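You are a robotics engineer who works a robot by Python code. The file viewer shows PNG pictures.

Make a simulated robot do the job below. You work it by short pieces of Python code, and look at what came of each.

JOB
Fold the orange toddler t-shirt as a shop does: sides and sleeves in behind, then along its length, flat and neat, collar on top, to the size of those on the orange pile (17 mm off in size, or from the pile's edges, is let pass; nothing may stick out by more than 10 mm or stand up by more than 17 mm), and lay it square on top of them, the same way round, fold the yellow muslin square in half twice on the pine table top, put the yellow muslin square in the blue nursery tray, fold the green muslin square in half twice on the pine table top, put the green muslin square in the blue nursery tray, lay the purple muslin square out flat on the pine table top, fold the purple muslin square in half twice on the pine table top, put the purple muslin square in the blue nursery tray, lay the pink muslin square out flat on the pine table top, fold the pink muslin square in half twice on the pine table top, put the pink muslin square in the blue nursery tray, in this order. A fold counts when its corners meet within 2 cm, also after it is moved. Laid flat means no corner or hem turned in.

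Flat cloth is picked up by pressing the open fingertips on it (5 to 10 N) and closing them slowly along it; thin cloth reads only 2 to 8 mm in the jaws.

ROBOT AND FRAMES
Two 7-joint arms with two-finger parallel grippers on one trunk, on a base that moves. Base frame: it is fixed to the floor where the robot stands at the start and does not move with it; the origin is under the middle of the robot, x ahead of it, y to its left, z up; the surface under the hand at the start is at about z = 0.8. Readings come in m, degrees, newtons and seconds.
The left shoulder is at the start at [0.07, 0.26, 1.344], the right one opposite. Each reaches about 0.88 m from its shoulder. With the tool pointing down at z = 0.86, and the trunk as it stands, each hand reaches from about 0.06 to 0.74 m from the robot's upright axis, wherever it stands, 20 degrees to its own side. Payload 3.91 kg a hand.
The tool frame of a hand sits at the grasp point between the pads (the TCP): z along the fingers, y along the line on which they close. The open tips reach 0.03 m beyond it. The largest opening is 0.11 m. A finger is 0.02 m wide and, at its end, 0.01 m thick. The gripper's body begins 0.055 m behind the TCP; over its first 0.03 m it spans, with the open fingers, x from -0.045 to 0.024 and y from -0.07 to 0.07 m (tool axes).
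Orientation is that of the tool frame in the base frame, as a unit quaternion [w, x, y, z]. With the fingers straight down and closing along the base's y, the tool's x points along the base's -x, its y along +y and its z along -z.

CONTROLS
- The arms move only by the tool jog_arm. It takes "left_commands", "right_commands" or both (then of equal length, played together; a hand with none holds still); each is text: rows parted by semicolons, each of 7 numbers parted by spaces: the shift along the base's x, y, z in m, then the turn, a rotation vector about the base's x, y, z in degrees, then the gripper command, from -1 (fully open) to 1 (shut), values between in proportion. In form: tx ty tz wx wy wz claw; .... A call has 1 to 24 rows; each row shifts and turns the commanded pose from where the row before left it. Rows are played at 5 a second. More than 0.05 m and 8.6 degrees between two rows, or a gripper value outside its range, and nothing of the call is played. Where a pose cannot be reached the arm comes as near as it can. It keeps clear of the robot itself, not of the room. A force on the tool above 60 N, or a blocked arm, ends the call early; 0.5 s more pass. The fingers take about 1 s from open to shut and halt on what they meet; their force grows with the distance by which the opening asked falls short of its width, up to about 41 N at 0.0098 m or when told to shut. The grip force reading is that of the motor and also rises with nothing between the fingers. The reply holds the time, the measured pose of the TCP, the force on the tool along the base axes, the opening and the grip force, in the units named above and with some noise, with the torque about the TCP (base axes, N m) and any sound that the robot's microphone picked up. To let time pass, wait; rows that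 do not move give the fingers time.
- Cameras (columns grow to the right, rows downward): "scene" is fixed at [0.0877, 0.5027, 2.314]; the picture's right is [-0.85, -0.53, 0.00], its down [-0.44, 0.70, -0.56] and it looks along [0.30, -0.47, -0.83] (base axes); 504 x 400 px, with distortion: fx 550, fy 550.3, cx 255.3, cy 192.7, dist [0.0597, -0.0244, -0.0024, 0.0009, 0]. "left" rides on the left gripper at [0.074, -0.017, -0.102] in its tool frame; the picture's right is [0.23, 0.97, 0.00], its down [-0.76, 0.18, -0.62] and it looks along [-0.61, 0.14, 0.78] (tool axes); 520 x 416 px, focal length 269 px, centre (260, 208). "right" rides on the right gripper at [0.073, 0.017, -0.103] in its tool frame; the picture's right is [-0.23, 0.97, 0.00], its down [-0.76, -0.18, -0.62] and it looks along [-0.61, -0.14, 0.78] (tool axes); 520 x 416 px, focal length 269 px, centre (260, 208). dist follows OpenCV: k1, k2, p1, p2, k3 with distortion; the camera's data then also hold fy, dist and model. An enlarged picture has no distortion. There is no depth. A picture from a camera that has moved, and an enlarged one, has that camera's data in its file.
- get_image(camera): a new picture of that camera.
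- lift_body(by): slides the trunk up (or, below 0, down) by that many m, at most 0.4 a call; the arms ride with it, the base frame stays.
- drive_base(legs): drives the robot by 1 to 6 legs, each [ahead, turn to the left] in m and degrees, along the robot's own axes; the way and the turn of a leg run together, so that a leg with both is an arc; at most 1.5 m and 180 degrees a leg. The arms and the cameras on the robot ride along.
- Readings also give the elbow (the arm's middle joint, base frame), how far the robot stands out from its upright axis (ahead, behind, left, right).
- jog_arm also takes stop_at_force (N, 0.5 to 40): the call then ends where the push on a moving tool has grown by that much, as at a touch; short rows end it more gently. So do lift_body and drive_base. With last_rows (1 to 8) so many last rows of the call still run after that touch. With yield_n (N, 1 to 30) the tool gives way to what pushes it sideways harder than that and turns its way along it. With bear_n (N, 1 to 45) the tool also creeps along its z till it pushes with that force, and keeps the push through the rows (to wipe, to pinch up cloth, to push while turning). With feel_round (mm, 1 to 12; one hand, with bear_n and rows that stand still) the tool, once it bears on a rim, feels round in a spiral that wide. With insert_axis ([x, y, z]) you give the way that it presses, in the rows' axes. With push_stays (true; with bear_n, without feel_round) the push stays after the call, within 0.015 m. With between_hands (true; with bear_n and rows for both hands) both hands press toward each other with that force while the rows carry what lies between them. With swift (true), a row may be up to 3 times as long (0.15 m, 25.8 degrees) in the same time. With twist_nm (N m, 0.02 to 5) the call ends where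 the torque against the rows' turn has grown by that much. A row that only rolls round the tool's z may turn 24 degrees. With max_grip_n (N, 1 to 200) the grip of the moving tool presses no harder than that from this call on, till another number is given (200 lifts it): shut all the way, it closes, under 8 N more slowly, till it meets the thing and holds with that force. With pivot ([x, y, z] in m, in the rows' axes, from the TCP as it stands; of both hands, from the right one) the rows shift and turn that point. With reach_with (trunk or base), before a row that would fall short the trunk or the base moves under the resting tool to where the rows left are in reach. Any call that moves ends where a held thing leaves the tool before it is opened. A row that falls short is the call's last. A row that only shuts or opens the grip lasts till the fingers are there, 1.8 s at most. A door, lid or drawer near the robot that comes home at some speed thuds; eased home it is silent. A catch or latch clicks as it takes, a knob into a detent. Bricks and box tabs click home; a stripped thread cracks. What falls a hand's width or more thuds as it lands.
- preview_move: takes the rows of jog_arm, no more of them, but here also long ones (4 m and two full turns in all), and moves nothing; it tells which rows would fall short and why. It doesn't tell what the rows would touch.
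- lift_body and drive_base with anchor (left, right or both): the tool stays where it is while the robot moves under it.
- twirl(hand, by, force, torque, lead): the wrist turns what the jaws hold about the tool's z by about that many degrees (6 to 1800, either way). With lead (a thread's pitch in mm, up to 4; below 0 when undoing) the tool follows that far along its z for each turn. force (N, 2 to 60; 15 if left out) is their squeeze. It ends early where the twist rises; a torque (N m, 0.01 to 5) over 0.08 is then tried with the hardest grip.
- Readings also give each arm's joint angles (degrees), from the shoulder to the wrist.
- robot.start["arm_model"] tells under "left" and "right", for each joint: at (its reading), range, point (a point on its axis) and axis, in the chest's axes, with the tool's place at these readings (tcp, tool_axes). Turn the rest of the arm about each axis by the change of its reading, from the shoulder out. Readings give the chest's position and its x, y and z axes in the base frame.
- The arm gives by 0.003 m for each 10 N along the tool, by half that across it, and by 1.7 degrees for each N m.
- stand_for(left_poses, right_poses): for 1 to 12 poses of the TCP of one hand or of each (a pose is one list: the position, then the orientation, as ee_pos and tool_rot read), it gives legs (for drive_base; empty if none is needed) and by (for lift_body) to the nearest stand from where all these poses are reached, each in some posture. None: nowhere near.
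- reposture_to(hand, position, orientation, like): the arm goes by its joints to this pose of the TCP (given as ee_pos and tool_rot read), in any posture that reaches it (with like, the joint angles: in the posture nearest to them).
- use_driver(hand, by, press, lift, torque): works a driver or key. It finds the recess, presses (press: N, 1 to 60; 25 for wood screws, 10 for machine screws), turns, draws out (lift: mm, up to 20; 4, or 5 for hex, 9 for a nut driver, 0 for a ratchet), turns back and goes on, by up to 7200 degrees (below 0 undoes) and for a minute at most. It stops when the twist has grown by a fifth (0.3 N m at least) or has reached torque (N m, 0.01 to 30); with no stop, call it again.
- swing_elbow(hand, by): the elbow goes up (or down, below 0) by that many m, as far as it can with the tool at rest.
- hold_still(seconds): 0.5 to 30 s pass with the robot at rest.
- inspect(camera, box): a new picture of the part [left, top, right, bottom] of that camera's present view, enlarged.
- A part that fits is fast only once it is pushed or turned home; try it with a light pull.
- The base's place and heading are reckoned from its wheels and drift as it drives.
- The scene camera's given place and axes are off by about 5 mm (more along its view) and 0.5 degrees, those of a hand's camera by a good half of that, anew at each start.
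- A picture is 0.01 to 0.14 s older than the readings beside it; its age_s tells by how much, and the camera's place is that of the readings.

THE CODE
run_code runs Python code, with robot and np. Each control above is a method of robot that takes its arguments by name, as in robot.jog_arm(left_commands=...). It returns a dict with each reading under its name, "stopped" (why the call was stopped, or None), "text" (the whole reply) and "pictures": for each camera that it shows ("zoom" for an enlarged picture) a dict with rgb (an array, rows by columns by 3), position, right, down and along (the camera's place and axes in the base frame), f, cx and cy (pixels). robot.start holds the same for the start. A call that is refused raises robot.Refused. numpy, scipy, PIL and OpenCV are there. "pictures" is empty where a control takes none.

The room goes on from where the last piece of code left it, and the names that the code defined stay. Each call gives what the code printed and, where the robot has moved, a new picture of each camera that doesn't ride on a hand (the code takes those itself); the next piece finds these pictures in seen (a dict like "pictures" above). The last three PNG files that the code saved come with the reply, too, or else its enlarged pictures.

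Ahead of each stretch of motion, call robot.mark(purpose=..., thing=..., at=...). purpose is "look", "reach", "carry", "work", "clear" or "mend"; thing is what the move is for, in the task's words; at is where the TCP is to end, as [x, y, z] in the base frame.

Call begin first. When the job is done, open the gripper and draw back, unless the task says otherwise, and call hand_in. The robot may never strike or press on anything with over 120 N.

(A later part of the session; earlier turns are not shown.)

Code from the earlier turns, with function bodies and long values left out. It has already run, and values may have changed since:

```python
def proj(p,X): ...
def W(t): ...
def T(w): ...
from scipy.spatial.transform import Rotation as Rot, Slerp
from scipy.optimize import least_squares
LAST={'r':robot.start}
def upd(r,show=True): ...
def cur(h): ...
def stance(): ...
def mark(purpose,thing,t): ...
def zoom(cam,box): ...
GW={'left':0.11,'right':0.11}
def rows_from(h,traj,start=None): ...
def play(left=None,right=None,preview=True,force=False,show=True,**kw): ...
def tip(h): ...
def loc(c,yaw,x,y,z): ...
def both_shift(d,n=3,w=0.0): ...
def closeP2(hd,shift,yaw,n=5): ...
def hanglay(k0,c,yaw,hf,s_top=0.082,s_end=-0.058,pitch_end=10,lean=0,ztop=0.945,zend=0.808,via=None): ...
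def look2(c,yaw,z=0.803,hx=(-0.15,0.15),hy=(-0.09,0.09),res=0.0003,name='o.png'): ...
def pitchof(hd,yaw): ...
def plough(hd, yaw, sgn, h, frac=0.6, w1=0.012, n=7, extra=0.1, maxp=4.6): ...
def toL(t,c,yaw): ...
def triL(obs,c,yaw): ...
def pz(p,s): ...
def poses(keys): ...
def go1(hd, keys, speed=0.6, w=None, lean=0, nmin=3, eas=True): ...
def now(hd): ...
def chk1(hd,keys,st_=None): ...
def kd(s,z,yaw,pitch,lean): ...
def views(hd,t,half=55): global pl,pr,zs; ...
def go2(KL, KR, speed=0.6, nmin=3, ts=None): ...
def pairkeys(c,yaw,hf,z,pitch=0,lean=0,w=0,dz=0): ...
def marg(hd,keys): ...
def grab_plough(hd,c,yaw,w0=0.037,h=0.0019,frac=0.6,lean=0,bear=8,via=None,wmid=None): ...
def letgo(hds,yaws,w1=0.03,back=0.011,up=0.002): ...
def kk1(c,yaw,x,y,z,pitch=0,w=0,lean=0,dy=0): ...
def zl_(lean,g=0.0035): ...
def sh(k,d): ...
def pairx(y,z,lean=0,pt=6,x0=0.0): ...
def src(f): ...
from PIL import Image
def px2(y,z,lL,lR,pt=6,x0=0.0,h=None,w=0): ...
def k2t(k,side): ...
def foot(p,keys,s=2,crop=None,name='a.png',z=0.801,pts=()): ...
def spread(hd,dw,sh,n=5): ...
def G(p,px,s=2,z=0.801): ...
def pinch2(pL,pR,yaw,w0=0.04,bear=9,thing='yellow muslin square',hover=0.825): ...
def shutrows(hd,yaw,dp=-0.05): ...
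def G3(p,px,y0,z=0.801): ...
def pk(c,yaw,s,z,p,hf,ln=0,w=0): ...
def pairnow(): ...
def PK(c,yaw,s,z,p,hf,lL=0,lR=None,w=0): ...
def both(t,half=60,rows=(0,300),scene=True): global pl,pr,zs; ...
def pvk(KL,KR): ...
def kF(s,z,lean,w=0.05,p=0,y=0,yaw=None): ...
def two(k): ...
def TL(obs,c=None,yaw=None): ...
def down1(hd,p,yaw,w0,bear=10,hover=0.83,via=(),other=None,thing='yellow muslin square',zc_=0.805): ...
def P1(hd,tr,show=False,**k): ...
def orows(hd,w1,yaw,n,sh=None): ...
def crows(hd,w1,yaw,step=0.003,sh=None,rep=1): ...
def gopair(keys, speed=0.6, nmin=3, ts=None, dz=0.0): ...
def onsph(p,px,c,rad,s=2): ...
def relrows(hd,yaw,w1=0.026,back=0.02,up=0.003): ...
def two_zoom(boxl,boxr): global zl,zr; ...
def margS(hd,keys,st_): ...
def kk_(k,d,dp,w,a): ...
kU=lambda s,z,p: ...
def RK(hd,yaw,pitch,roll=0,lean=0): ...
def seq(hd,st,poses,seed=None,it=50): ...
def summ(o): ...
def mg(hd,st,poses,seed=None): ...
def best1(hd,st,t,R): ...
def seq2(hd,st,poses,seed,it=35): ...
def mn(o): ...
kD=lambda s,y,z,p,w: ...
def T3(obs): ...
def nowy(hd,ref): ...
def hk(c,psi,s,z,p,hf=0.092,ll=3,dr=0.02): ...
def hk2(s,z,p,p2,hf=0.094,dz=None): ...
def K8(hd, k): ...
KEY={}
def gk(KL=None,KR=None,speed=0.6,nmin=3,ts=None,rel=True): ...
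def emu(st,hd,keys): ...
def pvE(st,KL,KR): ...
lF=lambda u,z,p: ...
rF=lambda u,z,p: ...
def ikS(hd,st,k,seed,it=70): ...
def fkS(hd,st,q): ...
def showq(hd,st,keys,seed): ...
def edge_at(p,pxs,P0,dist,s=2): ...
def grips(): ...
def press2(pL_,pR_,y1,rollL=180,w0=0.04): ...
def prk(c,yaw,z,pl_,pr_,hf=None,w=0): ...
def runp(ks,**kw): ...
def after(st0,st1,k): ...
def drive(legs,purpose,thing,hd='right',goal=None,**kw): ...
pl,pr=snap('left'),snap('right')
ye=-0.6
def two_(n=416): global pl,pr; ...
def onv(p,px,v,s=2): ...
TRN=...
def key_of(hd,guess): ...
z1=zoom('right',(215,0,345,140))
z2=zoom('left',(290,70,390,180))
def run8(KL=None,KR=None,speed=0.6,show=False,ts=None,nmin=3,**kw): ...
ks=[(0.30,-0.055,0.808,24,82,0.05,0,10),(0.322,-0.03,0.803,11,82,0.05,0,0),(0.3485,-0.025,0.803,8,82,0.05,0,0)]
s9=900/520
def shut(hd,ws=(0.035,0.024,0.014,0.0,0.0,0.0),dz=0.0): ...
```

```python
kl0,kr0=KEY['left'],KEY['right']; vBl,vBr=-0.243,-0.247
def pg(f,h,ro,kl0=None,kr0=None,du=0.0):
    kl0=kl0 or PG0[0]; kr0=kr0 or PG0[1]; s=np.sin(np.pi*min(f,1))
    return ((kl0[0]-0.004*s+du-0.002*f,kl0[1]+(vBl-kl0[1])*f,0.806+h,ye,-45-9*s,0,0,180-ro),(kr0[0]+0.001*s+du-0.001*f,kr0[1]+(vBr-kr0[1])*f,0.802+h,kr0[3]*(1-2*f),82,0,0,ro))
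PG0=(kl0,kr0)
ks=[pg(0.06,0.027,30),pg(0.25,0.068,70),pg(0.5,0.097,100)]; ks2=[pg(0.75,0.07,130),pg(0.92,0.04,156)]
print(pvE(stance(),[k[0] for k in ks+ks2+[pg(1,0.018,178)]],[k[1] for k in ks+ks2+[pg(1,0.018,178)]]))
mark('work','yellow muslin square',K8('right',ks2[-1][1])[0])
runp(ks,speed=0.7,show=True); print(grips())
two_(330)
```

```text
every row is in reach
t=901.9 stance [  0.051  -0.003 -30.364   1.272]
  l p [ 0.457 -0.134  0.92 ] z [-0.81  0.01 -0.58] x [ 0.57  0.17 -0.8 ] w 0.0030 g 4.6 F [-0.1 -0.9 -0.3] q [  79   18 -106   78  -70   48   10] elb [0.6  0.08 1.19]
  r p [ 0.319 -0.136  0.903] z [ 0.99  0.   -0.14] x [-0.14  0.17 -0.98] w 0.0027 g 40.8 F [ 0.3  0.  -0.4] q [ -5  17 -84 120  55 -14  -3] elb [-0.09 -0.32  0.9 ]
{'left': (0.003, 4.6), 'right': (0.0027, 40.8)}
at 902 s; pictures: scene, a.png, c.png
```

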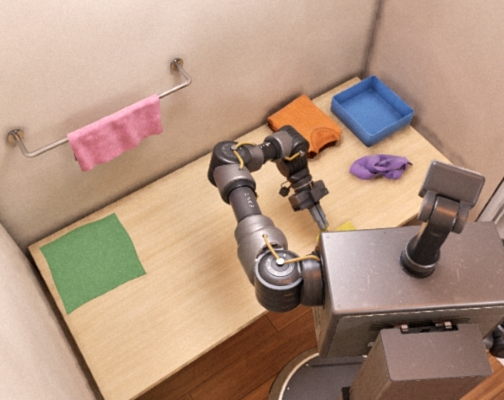

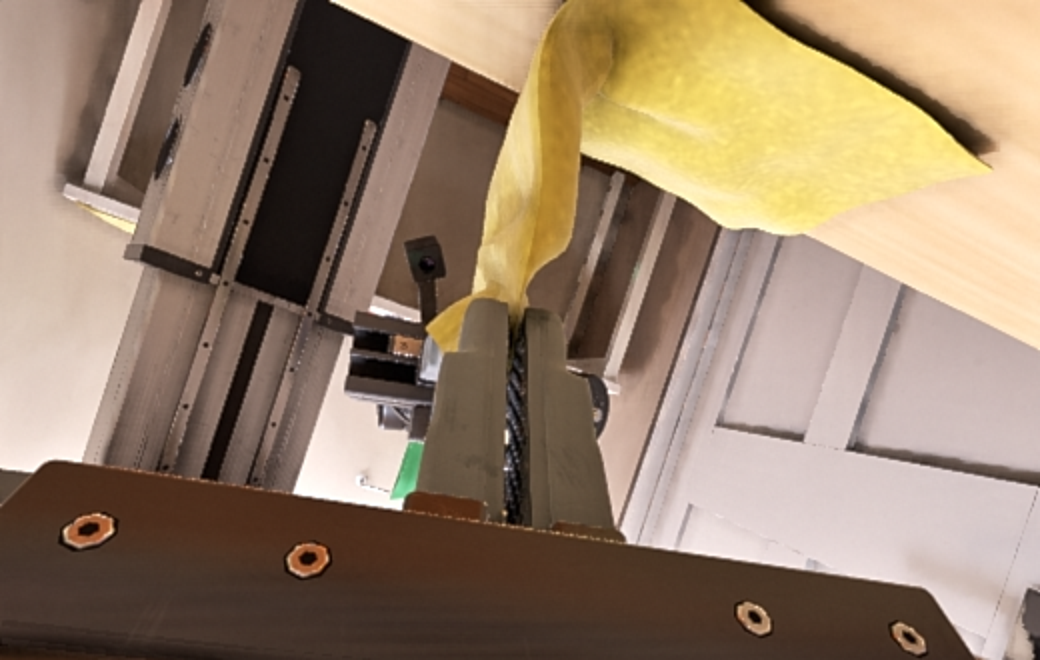

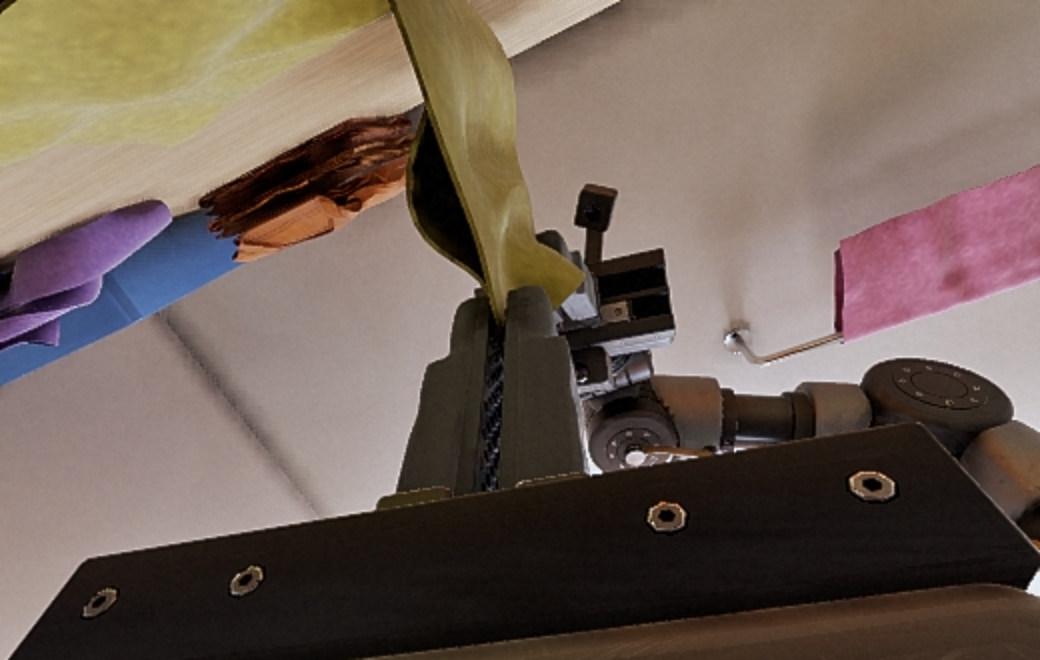

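```python
print('spine end', G(pl,(991,169),2,0.81).round(4), 'edge', G(pl,(803,234),2,0.803).round(4))
runp(ks2,speed=0.6,show=True); print(grips())
two_(330)
```

```text
spine end [ 0.45  -0.248  0.81 ] edge [ 0.361 -0.258  0.803]
t=905.3 stance [  0.051  -0.003 -30.364   1.272]
  l p [ 0.458 -0.226  0.866] z [-0.73  0.01 -0.68] x [ 0.29  0.91 -0.3 ] w 0.0030 g 5.1 F [-0.1 -0.9 -0.2] q [  77   -2 -114   50  -69   52   58] elb [ 0.54 -0.03  1.17]
  r p [ 0.318 -0.225  0.845] z [ 0.98 -0.12 -0.14] x [ 0.06  0.91 -0.4 ] w 0.0027 g 41.3 F [ 0.  -0.1 -0.3] q [ -6  24 -74 112  52  -7  69] elb [-0.11 -0.36  0.92]
{'left': (0.003, 5.1), 'right': (0.0027, 41.3)}
at 905 s; pictures: scene, a.png, c.png
```

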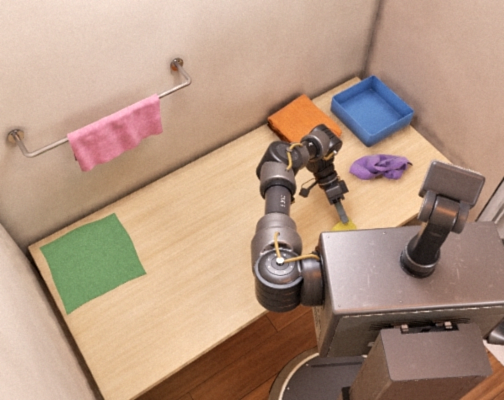

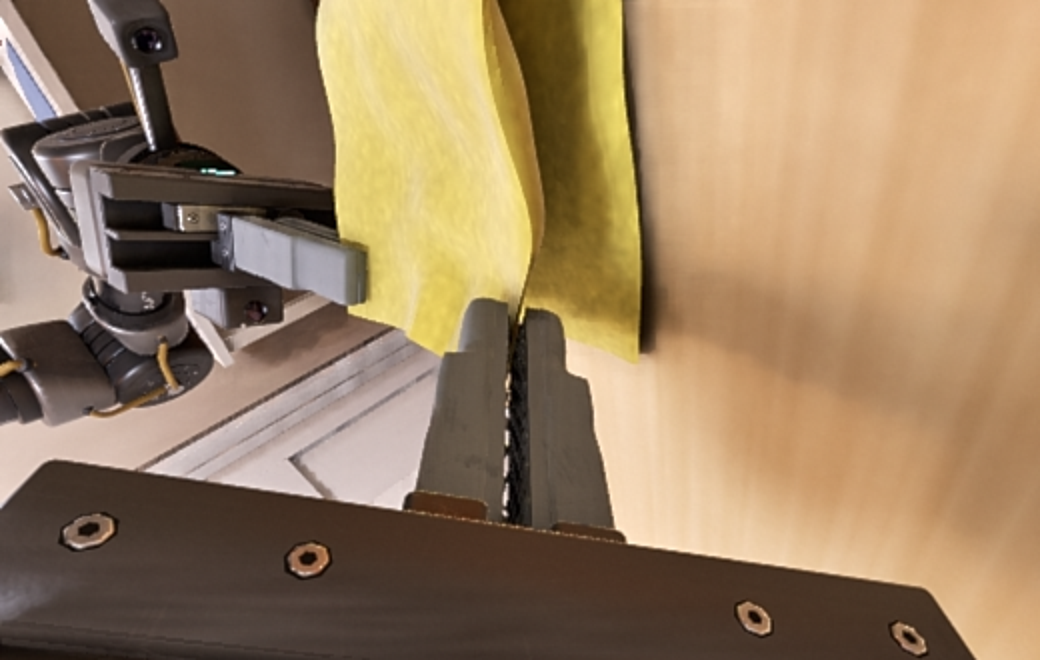

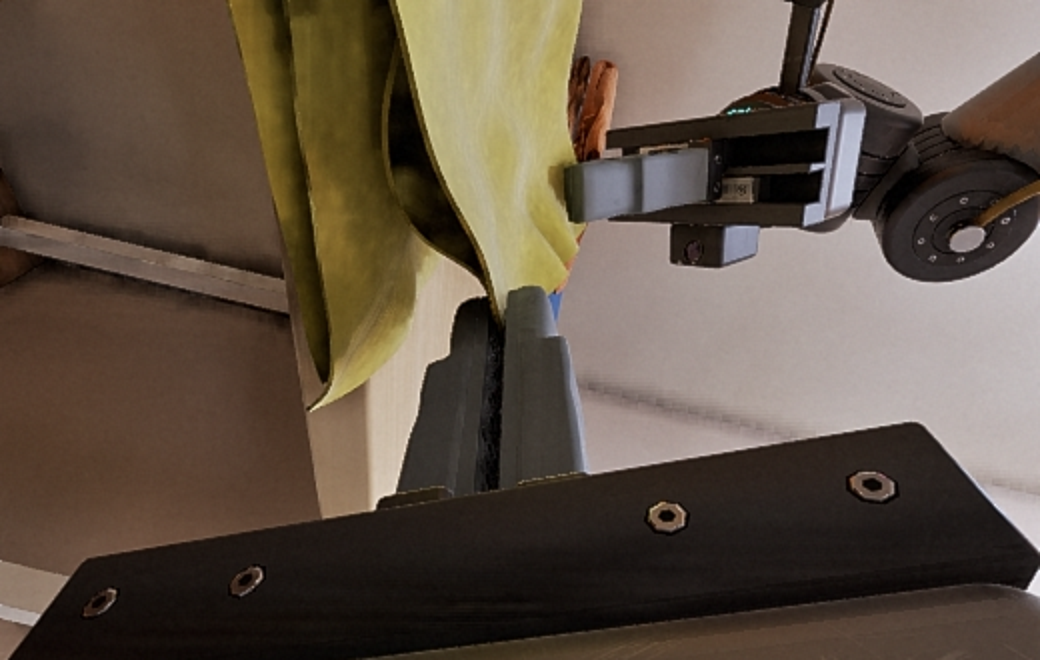

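```python
print('cam',T(pr['position']).round(3),'tips',tip('right').round(4),tip('left').round(4))
for v_ in (-0.252,-0.257,-0.262): print(v_,'L2',onv(pr,(309,411),v_).round(4),'L1',onv(pr,(325,383),v_).round(4))
print('L2 edge over table edge',G(pr,(364,381),2,0.802).round(4),G(pr,(364,381),2,0.805).round(4))
print('spine end',G(pl,(639,363),2,0.808).round(4),G(pl,(567,336),2,0.806).round(4))
z1=zoom('right',(125,130,225,215)); Image.fromarray(z1['rgb']).resize((1040,int(z1['rgb'].shape[0]*1040/z1['rgb'].shape[1])),Image.BICUBIC).save('a.png')
```

```text
cam [ 0.227 -0.142  0.85 ] tips [ 0.348 -0.229  0.841] [ 0.435 -0.226  0.846]
-0.252 L2 [ 0.321 -0.252  0.795] L1 [ 0.333 -0.252  0.795]
-0.257 L2 [ 0.326 -0.257  0.793] L1 [ 0.338 -0.257  0.792]
-0.262 L2 [ 0.33  -0.262  0.79 ] L1 [ 0.343 -0.262  0.79 ]
L2 edge over table edge [ 0.343 -0.258  0.802] [ 0.336 -0.251  0.805]
spine end [ 0.449 -0.25   0.808] [ 0.415 -0.251  0.806]
at 905 s; pictures: a.png
```

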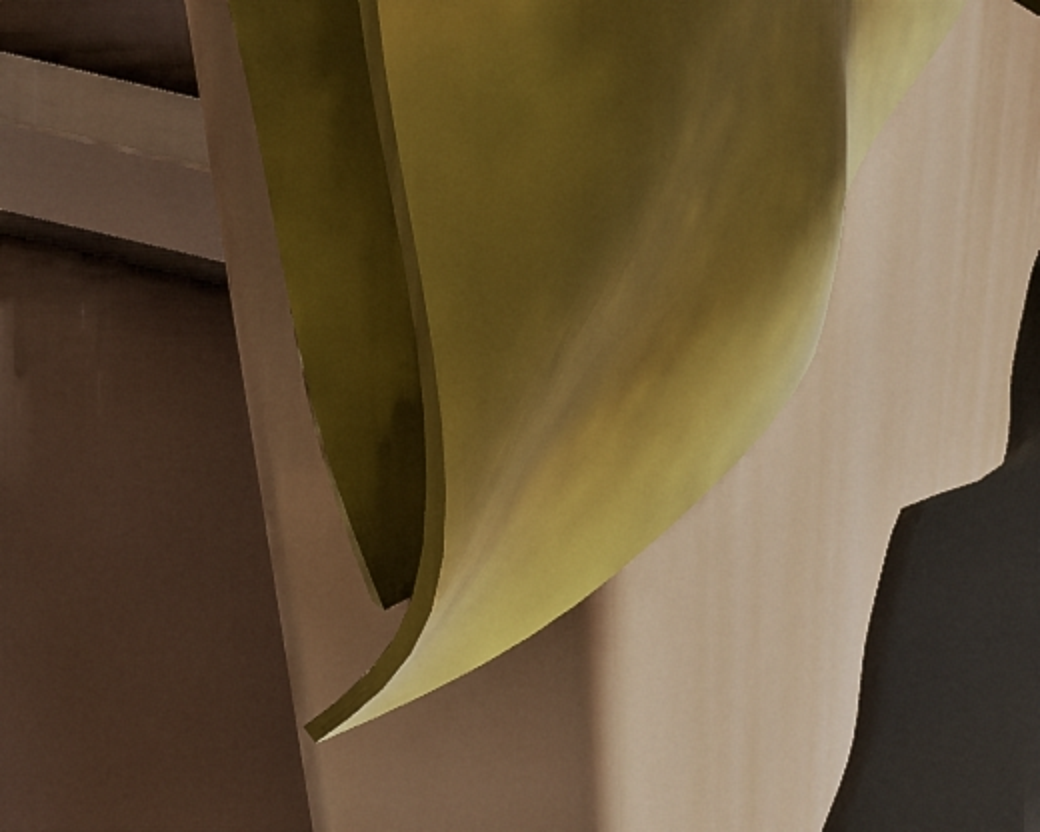

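```python
kl=(0.432,-0.239,0.821,ye,-45,0,0,2); kr=(0.345,-0.248,0.821,-8,82,0,0,178)
run8([(0.434,-0.235,0.832,ye,-46,0,0,12),kl],[(0.346,-0.241,0.831,-7.5,82,0,0,168),kr],speed=0.45,show=True)
two_(330)
```

```text
t=907.4 stance [  0.051  -0.003 -30.364   1.272]
  l p [ 0.454 -0.24   0.842] z [-0.71  0.01 -0.71] x [ 0.04  1.   -0.02] w 0.0030 g 5.0 F [ 0.2 -1.  -0.1] q [  74   -7 -117   41  -70   52   76] elb [ 0.51 -0.06  1.16]
  r p [ 0.316 -0.244  0.826] z [ 0.98 -0.13 -0.14] x [ 0.13  0.99 -0.04] w 0.0027 g 40.7 F [ 0.4  0.1 -0.4] q [ -6  25 -72 108  50  -4  94] elb [-0.11 -0.36  0.92]
at 907 s; pictures: scene, a.png, c.png
```

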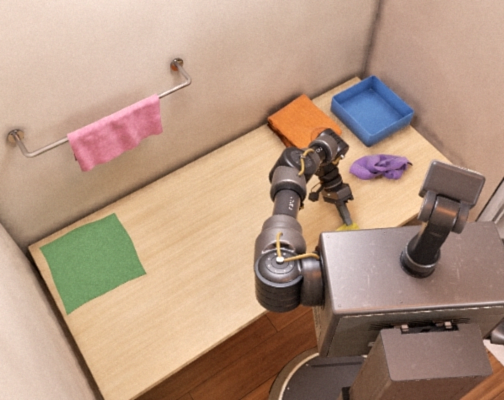

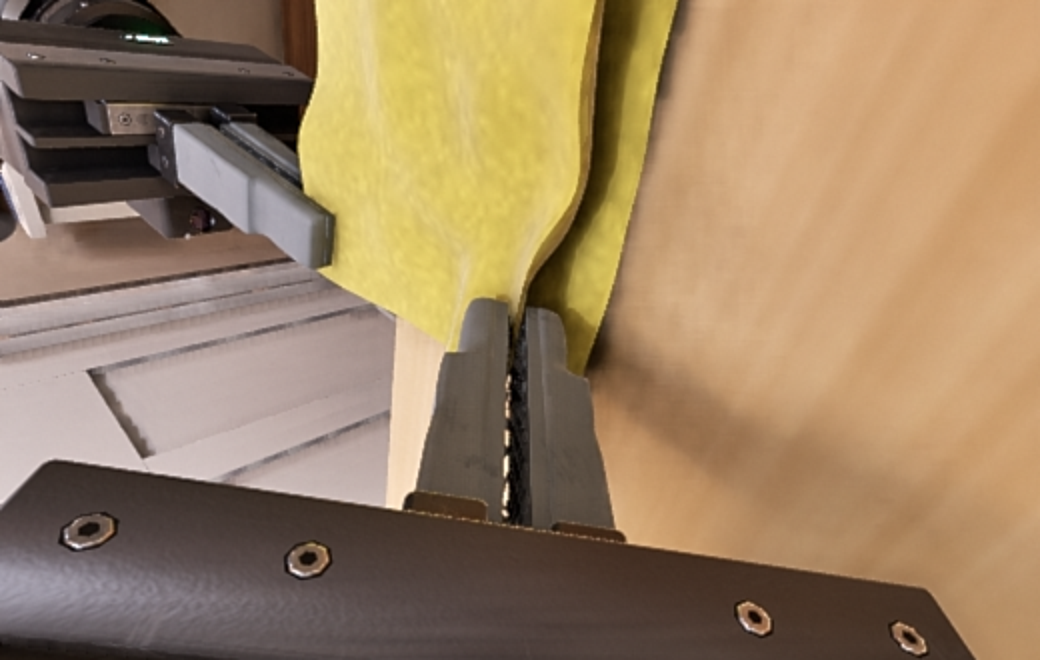

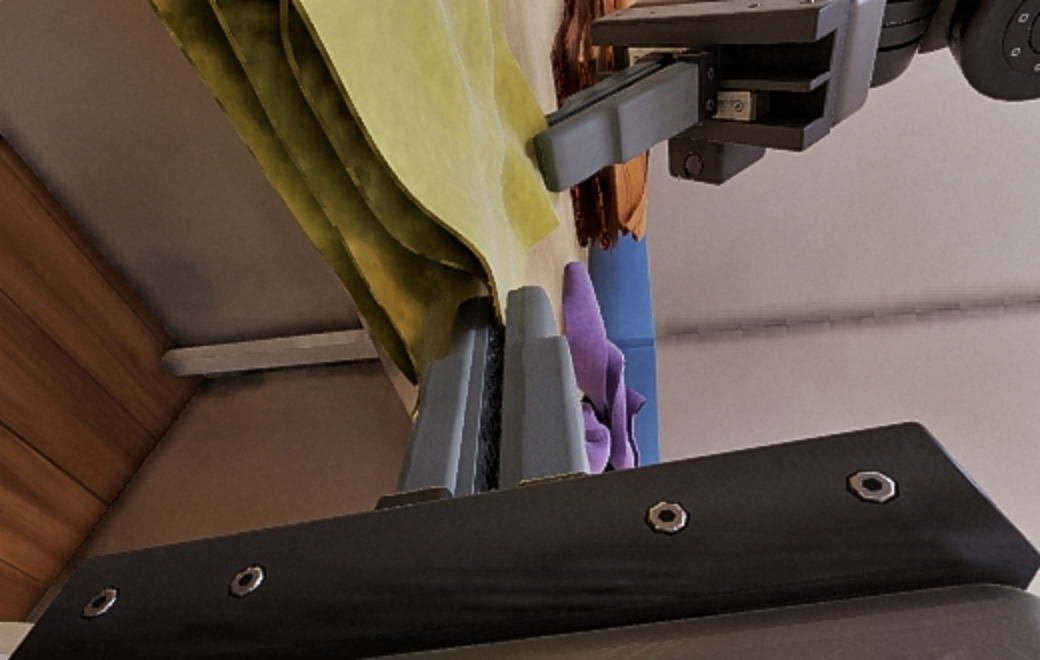

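```python
mark('clear','yellow muslin square',np.array([0.49,-0.2,0.92]))
P1('left',relrows('left',0,w1=0.024,back=0.018,up=0.004))
KEY['left']=(*tip('left'),ye,-45,0.024,0,2)
k=KEY['right']
P1('right',[K8('right',(k[0],k[1],k[2]+dz,k[3],k[4],w,0,k[7])) for w,dz in ((0.012,0.003),(0.018,0.005),(0.018,0.005))]); KEY['right']=(k[0],k[1],k[2]+0.005,k[3],k[4],0.018,0,k[7])
run8([(0.475,-0.235,0.85,ye,-42,0.03,0,2),(0.475,-0.22,0.885,ye,-38,0.03,0,0),(0.465,-0.2,0.91,ye,-35,0.03,0,0)],
     [(0.325,-0.246,0.826,-5,82,0.02,0,178),(0.305,-0.255,0.82,8,83,0.035,0,180),(0.298,-0.275,0.805,28,84,0.055,0,180)],speed=0.5,show=True)
upd(robot.hold_still(seconds=1.5),show=False)
two_(330)
```

```text
t=913.2 stance [  0.051  -0.003 -30.364   1.271]
  l p [ 0.482 -0.2    0.935] z [-0.57  0.01 -0.82] x [0.01 1.   0.  ] w 0.0291 g 0.0 F [ 0.4 -0.9 -0.3] q [  86   10 -105   76  -69   34   98] elb [0.59 0.03 1.24]
  r p [ 0.272 -0.289  0.808] z [ 0.88  0.47 -0.11] x [-0.47  0.88  0.  ] w 0.0536 g 0.0 F [-0.   0.1 -0.1] q [  8  48 -77 104  21  17 118] elb [-0.11 -0.51  1.  ]
at 915 s; pictures: scene, a.png, c.png
```

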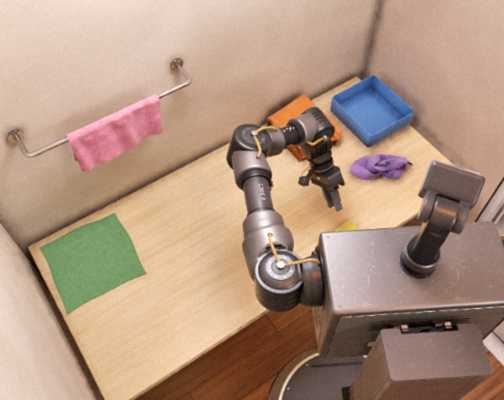

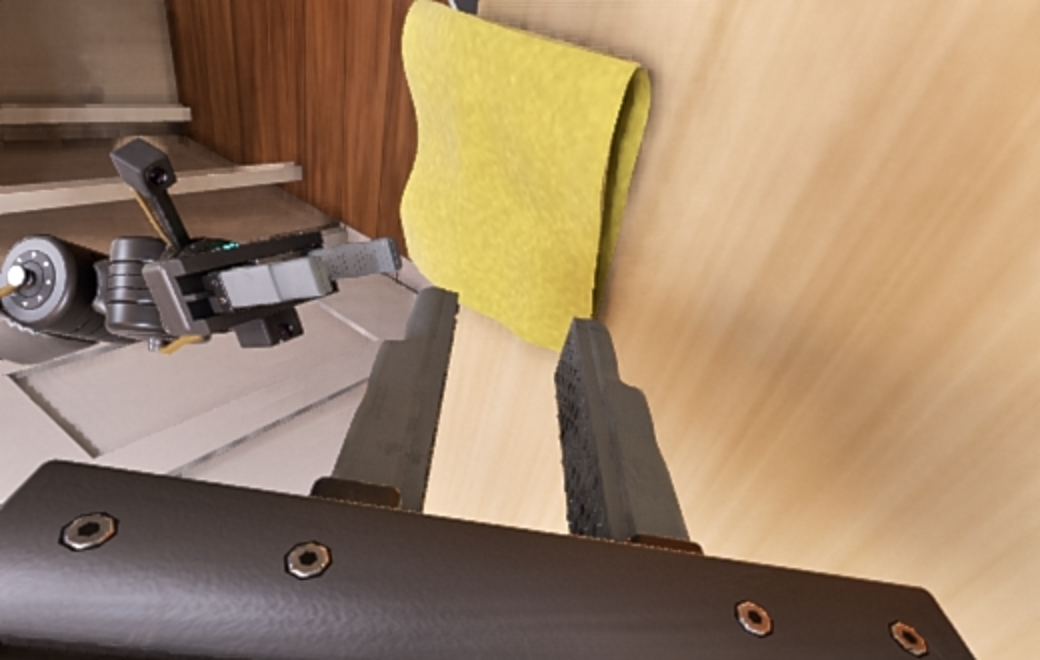

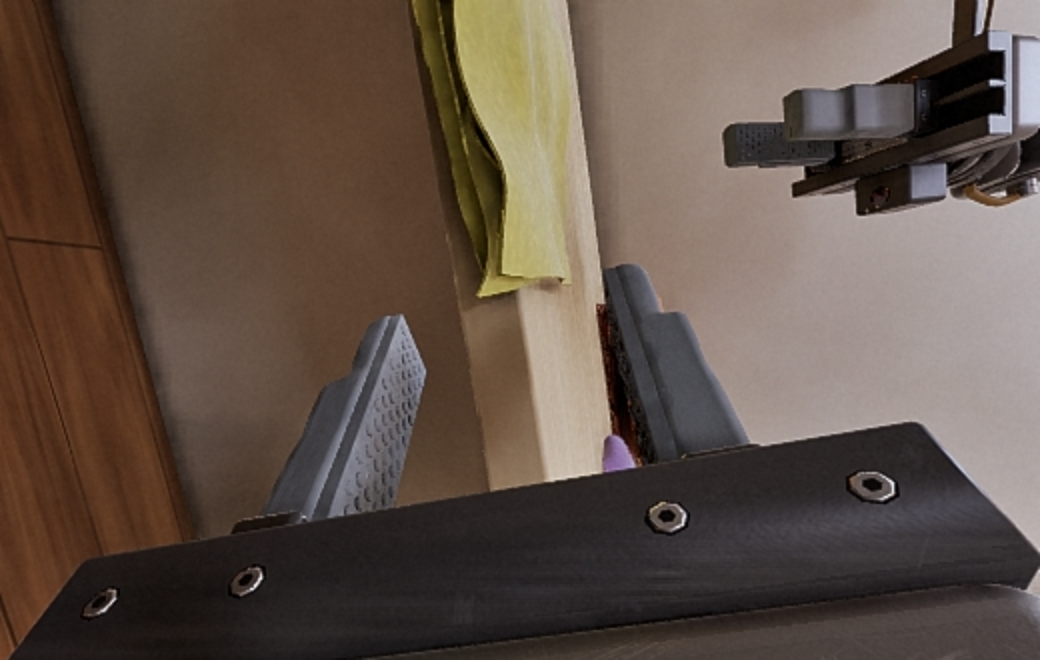

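```python
def zsave(cam,box,name,wd=1040):
    z=zoom(cam,box); Image.fromarray(z['rgb']).resize((wd,int(z['rgb'].shape[0]*wd/z['rgb'].shape[1])),Image.BICUBIC).save(name); return z
zA=zsave('right',(215,85,305,157),'c.png'); zB=zsave('left',(175,85,265,157),'a.png')
```

```text
at 915 s; pictures: c.png, a.png
```

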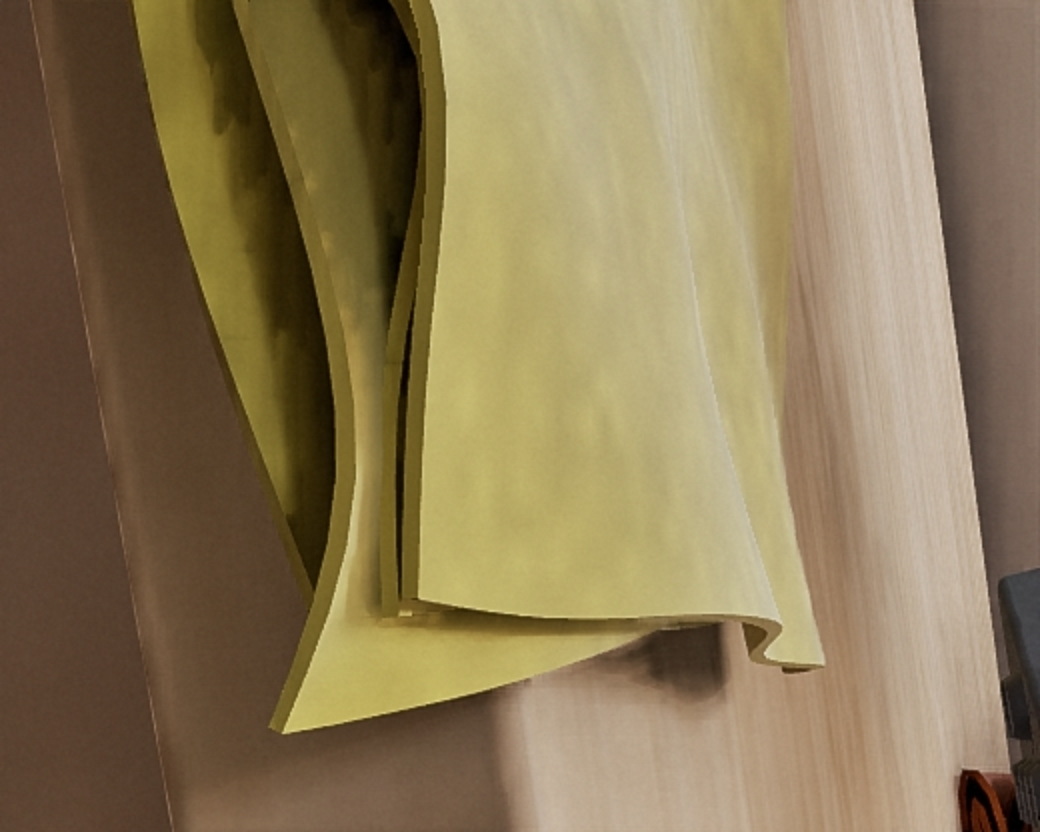

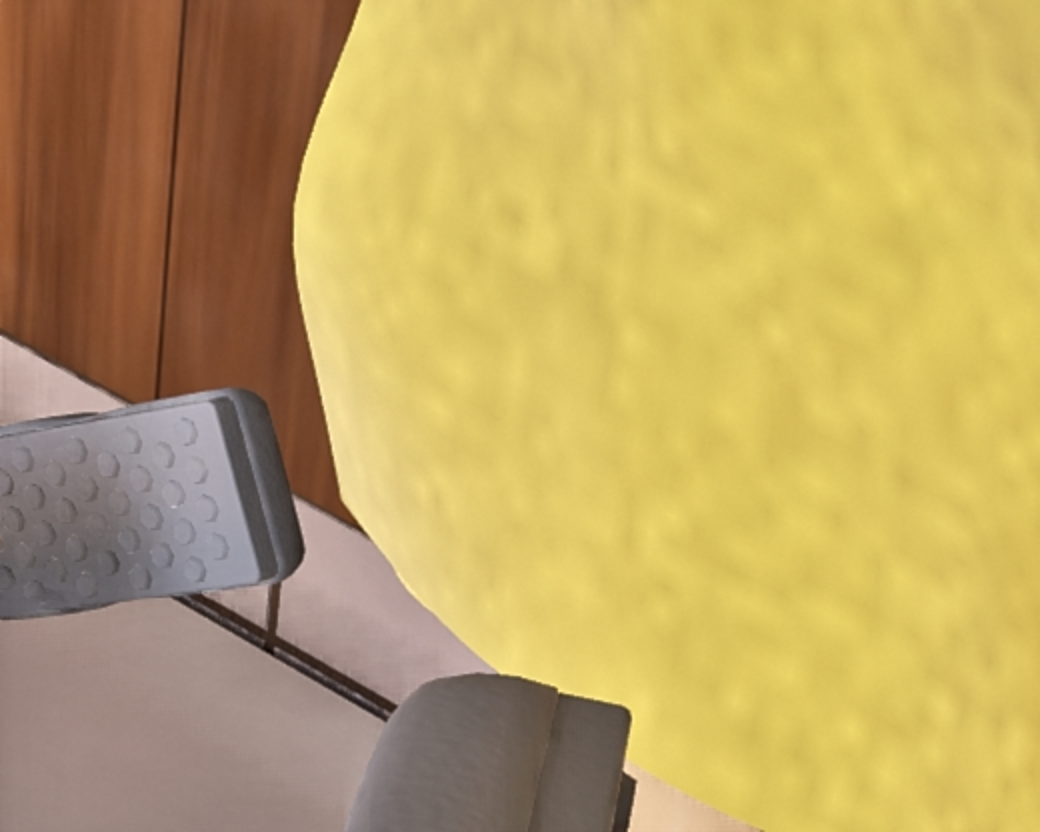

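```python
print('L4',T3([(zA,(415,599),2),(zB,(342,498),2)]))
print('L2',T3([(zA,(280,732),2),(z1,(315,738),2)]))
print('L1 (from before) projects to',(proj(zA,W(np.array([0.334,-0.253,0.794])))+0.5)*2, 'L3',onv(zA,(392,616),-0.254).round(4))
print('cam',T(pr['position']).round(3))
zt=zsave('scene',(325,65,425,145),'b.png')
```

```text
L4 (array([ 0.328, -0.257,  0.799]), array([0.002, 0.002]))
L2 (array([ 0.332, -0.264,  0.789]), array([0., 0.]))
L1 (from before) projects to [332.306 530.198] L3 [ 0.389 -0.254  0.784]
cam [ 0.153 -0.273  0.84 ]
at 915 s; pictures: b.png
```

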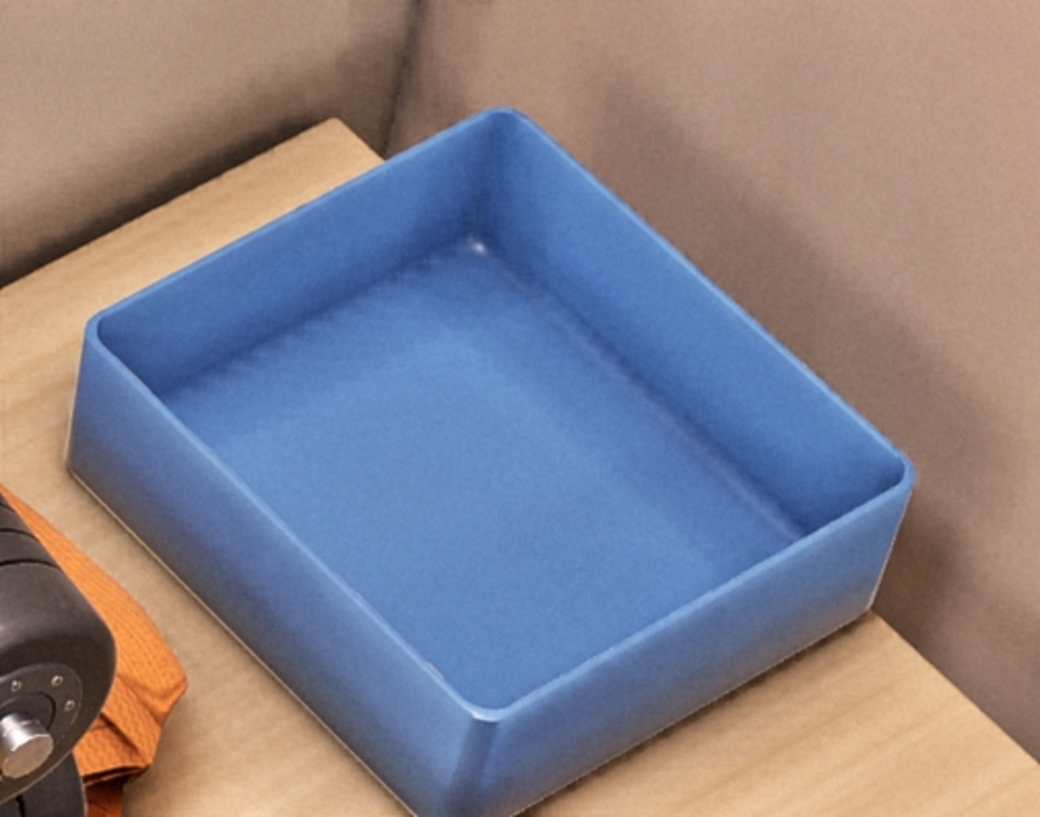

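```python
kK=(0.3435,-0.2455,0.802,42,85,0.05,0,180)
LIFT=[(0.347,-0.243,0.83,44,78,0,0,180),(0.355,-0.236,0.88,52,62,0,0,180),(0.37,-0.228,0.94,62,42,0,0,175),(0.385,-0.24,1.0,68,22,0,0,160),(0.39,-0.29,1.045,70,5,0,0,135)]
kLidle=(0.56,0.04,0.95,-30,0,0.035,5,0)
print(pvE(stance(),[(0.5,-0.1,0.95,-15,-15,0.03,2,0)]+[kLidle]*6,[(0.32,-0.266,0.802,40,85,0.052,0,180),kK]+LIFT))
mark('reach','yellow muslin square',K8('right',kK)[0])
run8([(0.5,-0.1,0.95,-15,-15,0.03,2,0),kLidle],[(0.32,-0.266,0.802,40,85,0.052,0,180),kK],speed=0.7,show=True)
two_(330)
```

```text
every row is in reach
t=917.5 stance [  0.051  -0.003 -30.368   1.272]
  l p [0.561 0.042 0.98 ] z [-0.05 -0.08 -1.  ] x [ 0.5   0.86 -0.09] w 0.0350 g 0.0 F [ 0.4 -0.6 -0.3] q [ 100   50 -111  126  -71   -1   75] elb [0.61 0.29 1.3 ]
  r p [ 0.321 -0.266  0.804] z [ 0.74  0.66 -0.08] x [-0.67  0.75 -0.  ] w 0.0505 g 0.0 F [-0.   0.3 -0.5] q [ 21  43 -82  96   8  25 121] elb [-0.04 -0.52  0.99]
at 918 s; pictures: scene, a.png, c.png
```

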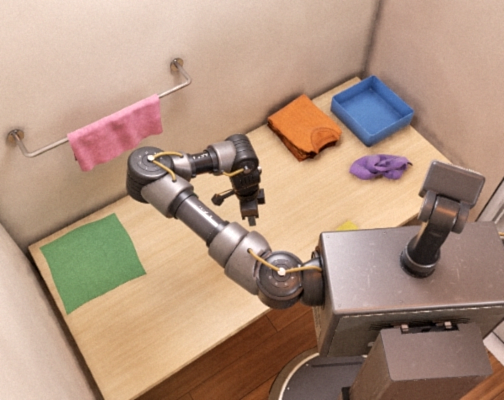

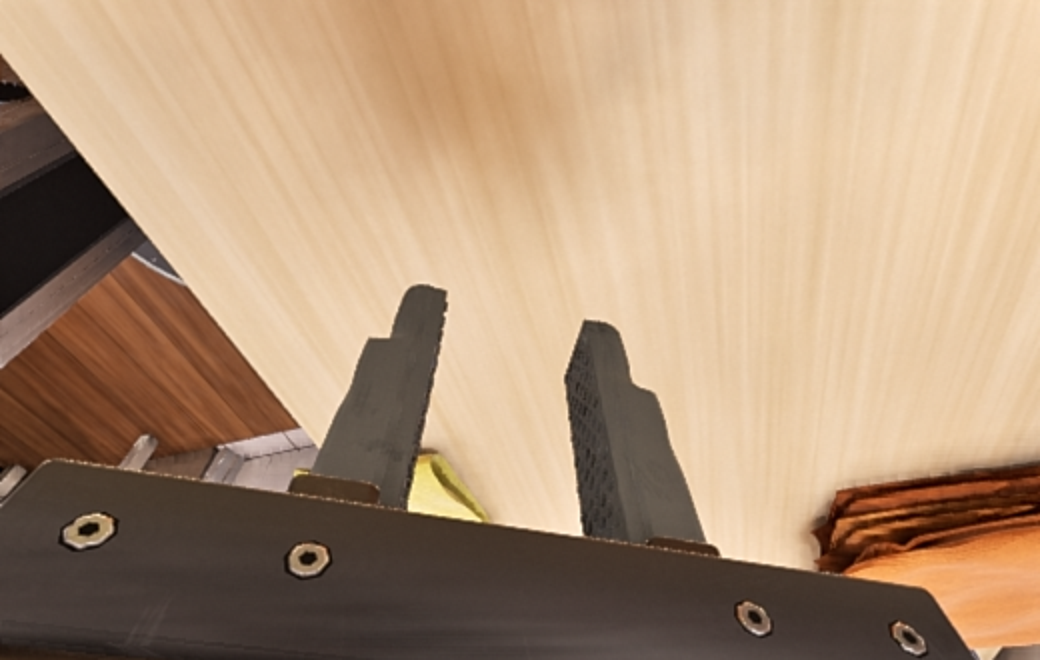

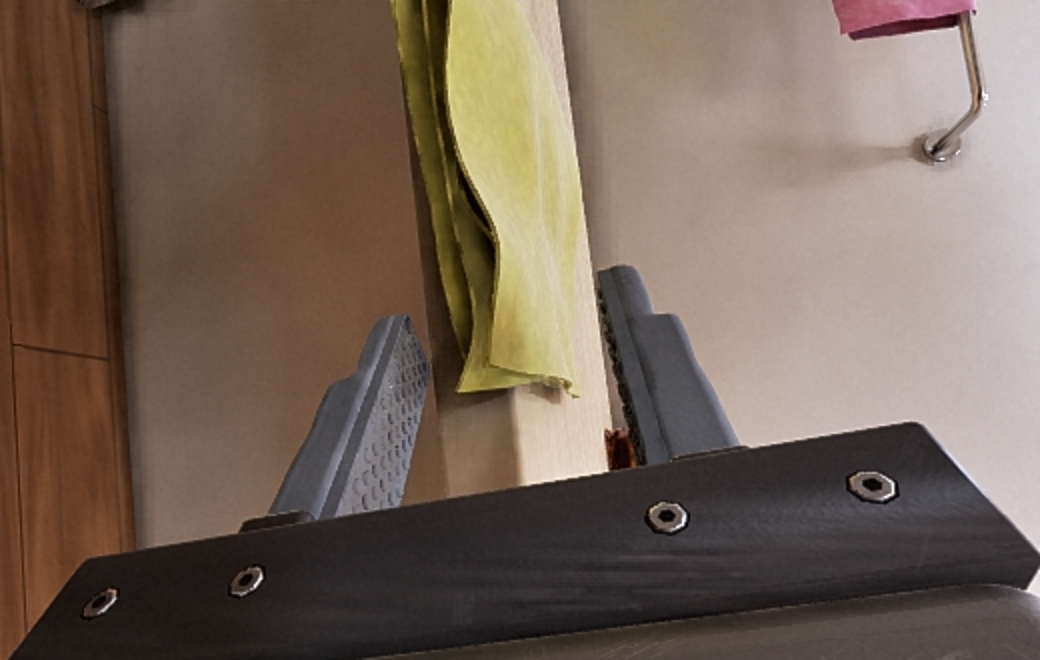

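```python
mark('carry','yellow muslin square',K8('right',LIFT[-1])[0])
r=shut('right',dz=0.003)
zC=zsave('right',(190,90,310,186),'b.png')
if r['right_gripper_force']>20:
    run8(None,LIFT,speed=0.6,show=True); print(grips())
two_(330)
```

```text
{'left': (0.035, 0.1), 'right': (0.0042, 41.0)} [-0.   0.1 -0.1]
t=927.2 stance [  0.051  -0.003 -30.364   1.272]
  l p [0.561 0.042 0.98 ] z [-0.05 -0.08 -1.  ] x [ 0.5   0.86 -0.09] w 0.0350 g 0.1 F [ 0.2 -0.5 -0.3] q [ 100   50 -111  126  -70   -1   75] elb [0.61 0.29 1.3 ]
  r p [ 0.389 -0.292  1.076] z [ 0.03  0.08 -1.  ] x [-0.91 -0.42 -0.06] w 0.0040 g 41.5 F [ 0.1 -0.1 -0.4] q [ 111   15 -104  117  -68   14  137] elb [ 0.25 -0.5   1.4 ]
{'left': (0.035, 0.1), 'right': (0.004, 41.5)}
at 927 s; pictures: scene, b.png, a.png, c.png
```

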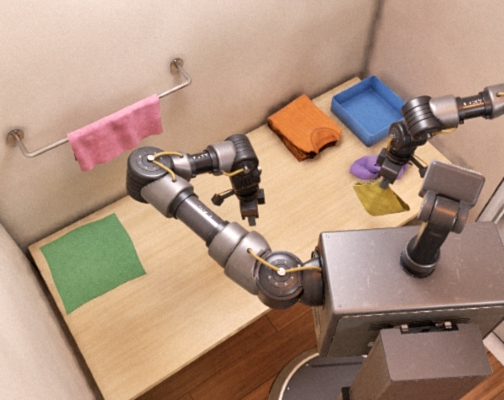

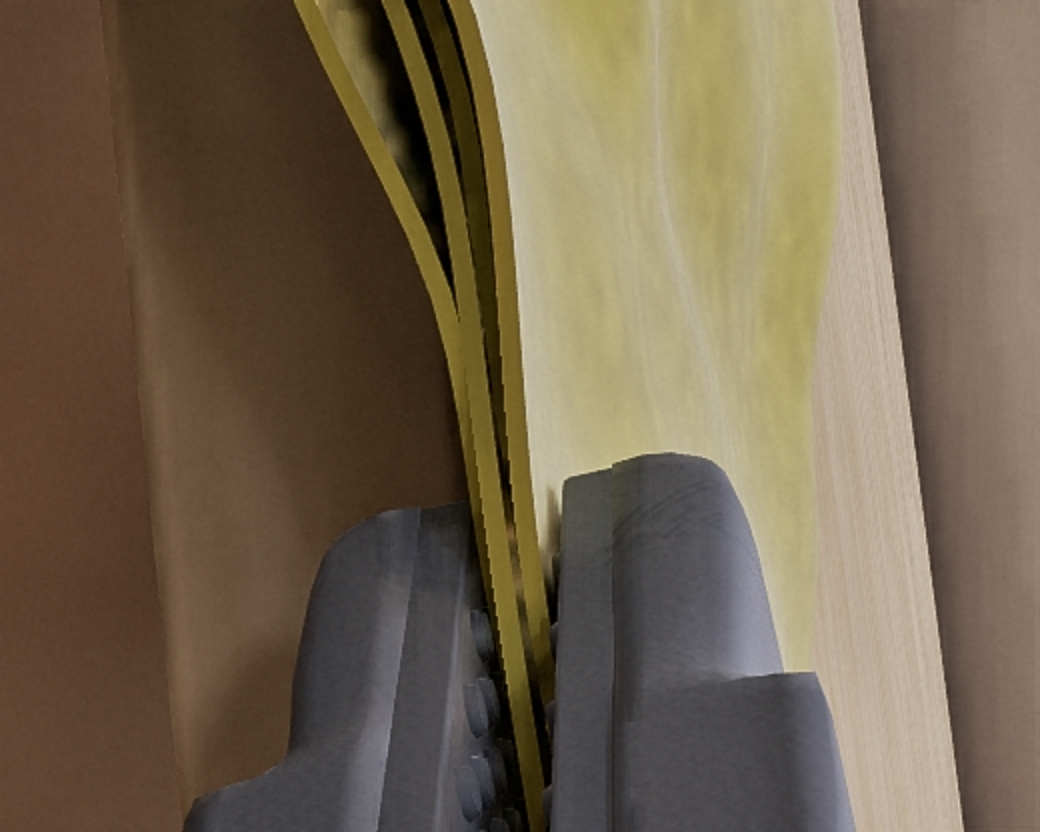

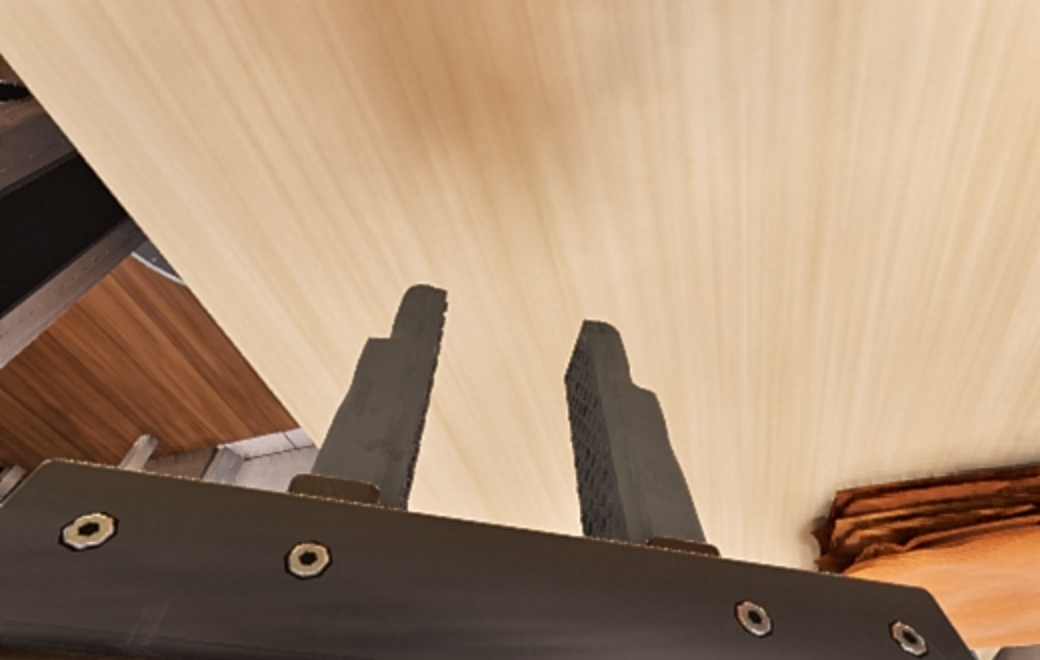

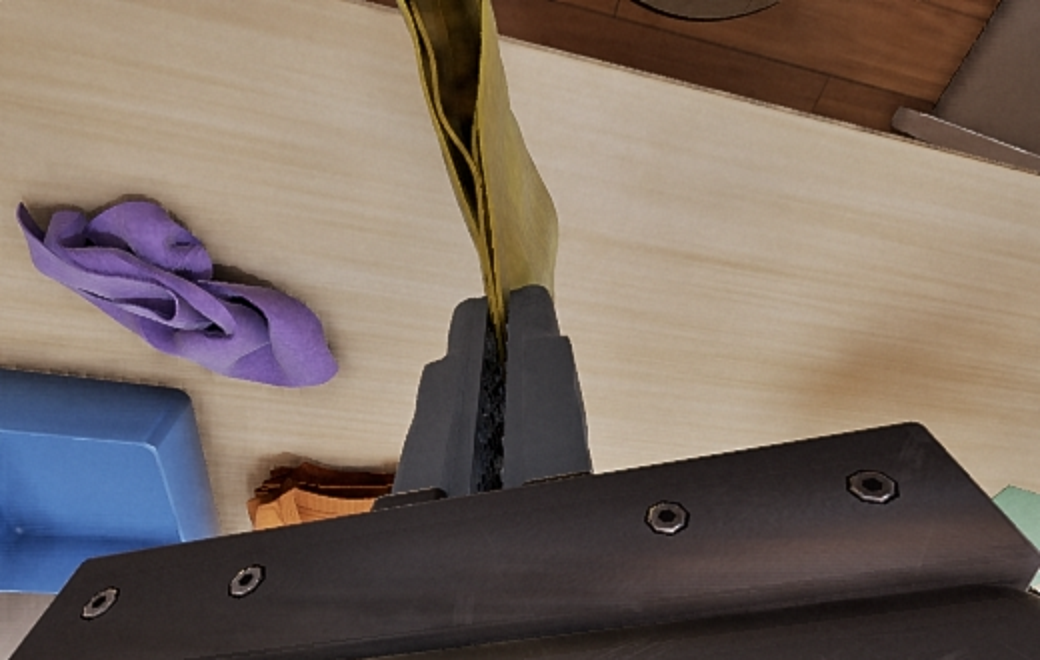

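```python
zP0=zsave('right',(0,70,175,210),'p0.png'); zP1=zsave('scene',(340,135,420,199),'p1.png')
SF=(0.193,-0.035,4.7,1.271)
drive([[0.147,35]],'carry','yellow muslin square',goal=SF)
print(np.round(KEY['right'],3))
cT=np.array([0.747,-0.599]); yT=-43
kT=lambda s,z,p,y=0.0,w=0: (*loc(cT,yT,s,y,z),yT,p,w,0,0)
k=KEY['right']; KEY['right']=key_of('right',(0,0,0,-30,0,0,5,0)); 
R=cur('right')[1]; s_=least_squares(lambda x: Rot.from_matrix(RK('right',x[0],x[1],0,x[2])@R.T).as_rotvec(),[-30,0,0]); KEY['right']=(*tip('right'),s_.x[0],s_.x[1],0,s_.x[2],0); print(np.round(KEY['right'],3))
GO=[(0.69,-0.35,1.06,-38,10,0,0,0),kT(0.0,1.05,22),kT(0.05,1.0,30)]
LAY=[kT(0.052,0.962,31),kT(0.022,0.947,32),kT(-0.015,0.918,32),kT(-0.05,0.875,29),kT(-0.068,0.842,21),kT(-0.076,0.82,11)]
showq('right',stance(),GO+LAY,LAST['r']['right_joint angles']); print(pvE(stance(),None,GO+LAY))
```

```text
t=930.1 stance [ 0.193 -0.035  5.368  1.272]
  l p [0.581 0.299 0.98 ] z [ 0.01 -0.09 -1.  ] x [-0.1   0.99 -0.09] w 0.0350 g 0.1 F [ 0.5 -0.1 -0.2] q [ 100   50 -111  126  -71   -1   75] elb [0.48 0.52 1.3 ]
  r p [ 0.638 -0.073  1.076] z [-0.02  0.08 -1.  ] x [-0.49 -0.87 -0.06] w 0.0040 g 41.5 F [-0.2 -0.2 -0.5] q [ 111   16 -104  117  -68   14  137] elb [ 0.64 -0.33  1.4 ]
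None
[  0.636  -0.071   1.045 105.732   5.      0.      0.    135.   ]
[  0.637  -0.071   1.046 -29.133  -3.409   0.      3.554   0.   ]
[0.69, -0.35, 1.06, -38.0, 10.0, 0.0, 0.0, 0.0] [ 124.   47. -122.  124.  -77.    6.  116.] e0.000 cam [ 0.61 -0.38  1.19] elb [ 0.55 -0.52  1.41]
[0.75, -0.6, 1.05, -43.0, 22.0, 0.0, 0.0, 0.0] [ 117.   72. -115.   97.  -83.  -13.   72.] e0.000 cam [ 0.65 -0.61  1.17] elb [ 0.46 -0.62  1.33]
[0.78, -0.63, 1.0, -43.0, 30.0, 0.0, 0.0, 0.0] [ 96.  73. -99.  91. -73. -26.  63.] e0.000 cam [ 0.67 -0.63  1.11] elb [ 0.46 -0.63  1.28]
[0.79, -0.63, 0.96, -43.0, 31.0, 0.0, 0.0, 0.0] [ 84.  73. -92.  90. -68. -29.  61.] e0.000 cam [ 0.67 -0.63  1.07] elb [ 0.46 -0.63  1.26]
[0.76, -0.61, 0.95, -43.0, 32.0, 0.0, 0.0, 0.0] [ 80.  74. -90.  97. -69. -34.  67.] e0.000 cam [ 0.65 -0.61  1.05] elb [ 0.45 -0.63  1.25]
[0.74, -0.59, 0.92, -43.0, 32.0, 0.0, 0.0, 0.0] [ 74.  75. -90. 104. -68. -39.  73.] e0.000 cam [ 0.62 -0.58  1.02] elb [ 0.45 -0.63  1.24]
[0.71, -0.56, 0.88, -43.0, 29.0, 0.0, 0.0, 0.0] [ 66.  73. -88. 106. -65. -40.  76.] e0.000 cam [ 0.6  -0.56  0.98] elb [ 0.45 -0.63  1.22]
[0.7, -0.55, 0.84, -43.0, 21.0, 0.0, 0.0, 0.0] [ 63.  72. -86. 102. -64. -33.  73.] e0.000 cam [ 0.6  -0.56  0.96] elb [ 0.45 -0.62  1.21]
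[0.69, -0.55, 0.82, -43.0, 11.0, 0.0, 0.0, 0.0] [ 64.  70. -88.  93. -64. -20.  69.] e0.000 cam [ 0.61 -0.57  0.95] elb [ 0.46 -0.62  1.2 ]
every row is in reach
at 930 s; pictures: scene, p0.png, p1.png
```

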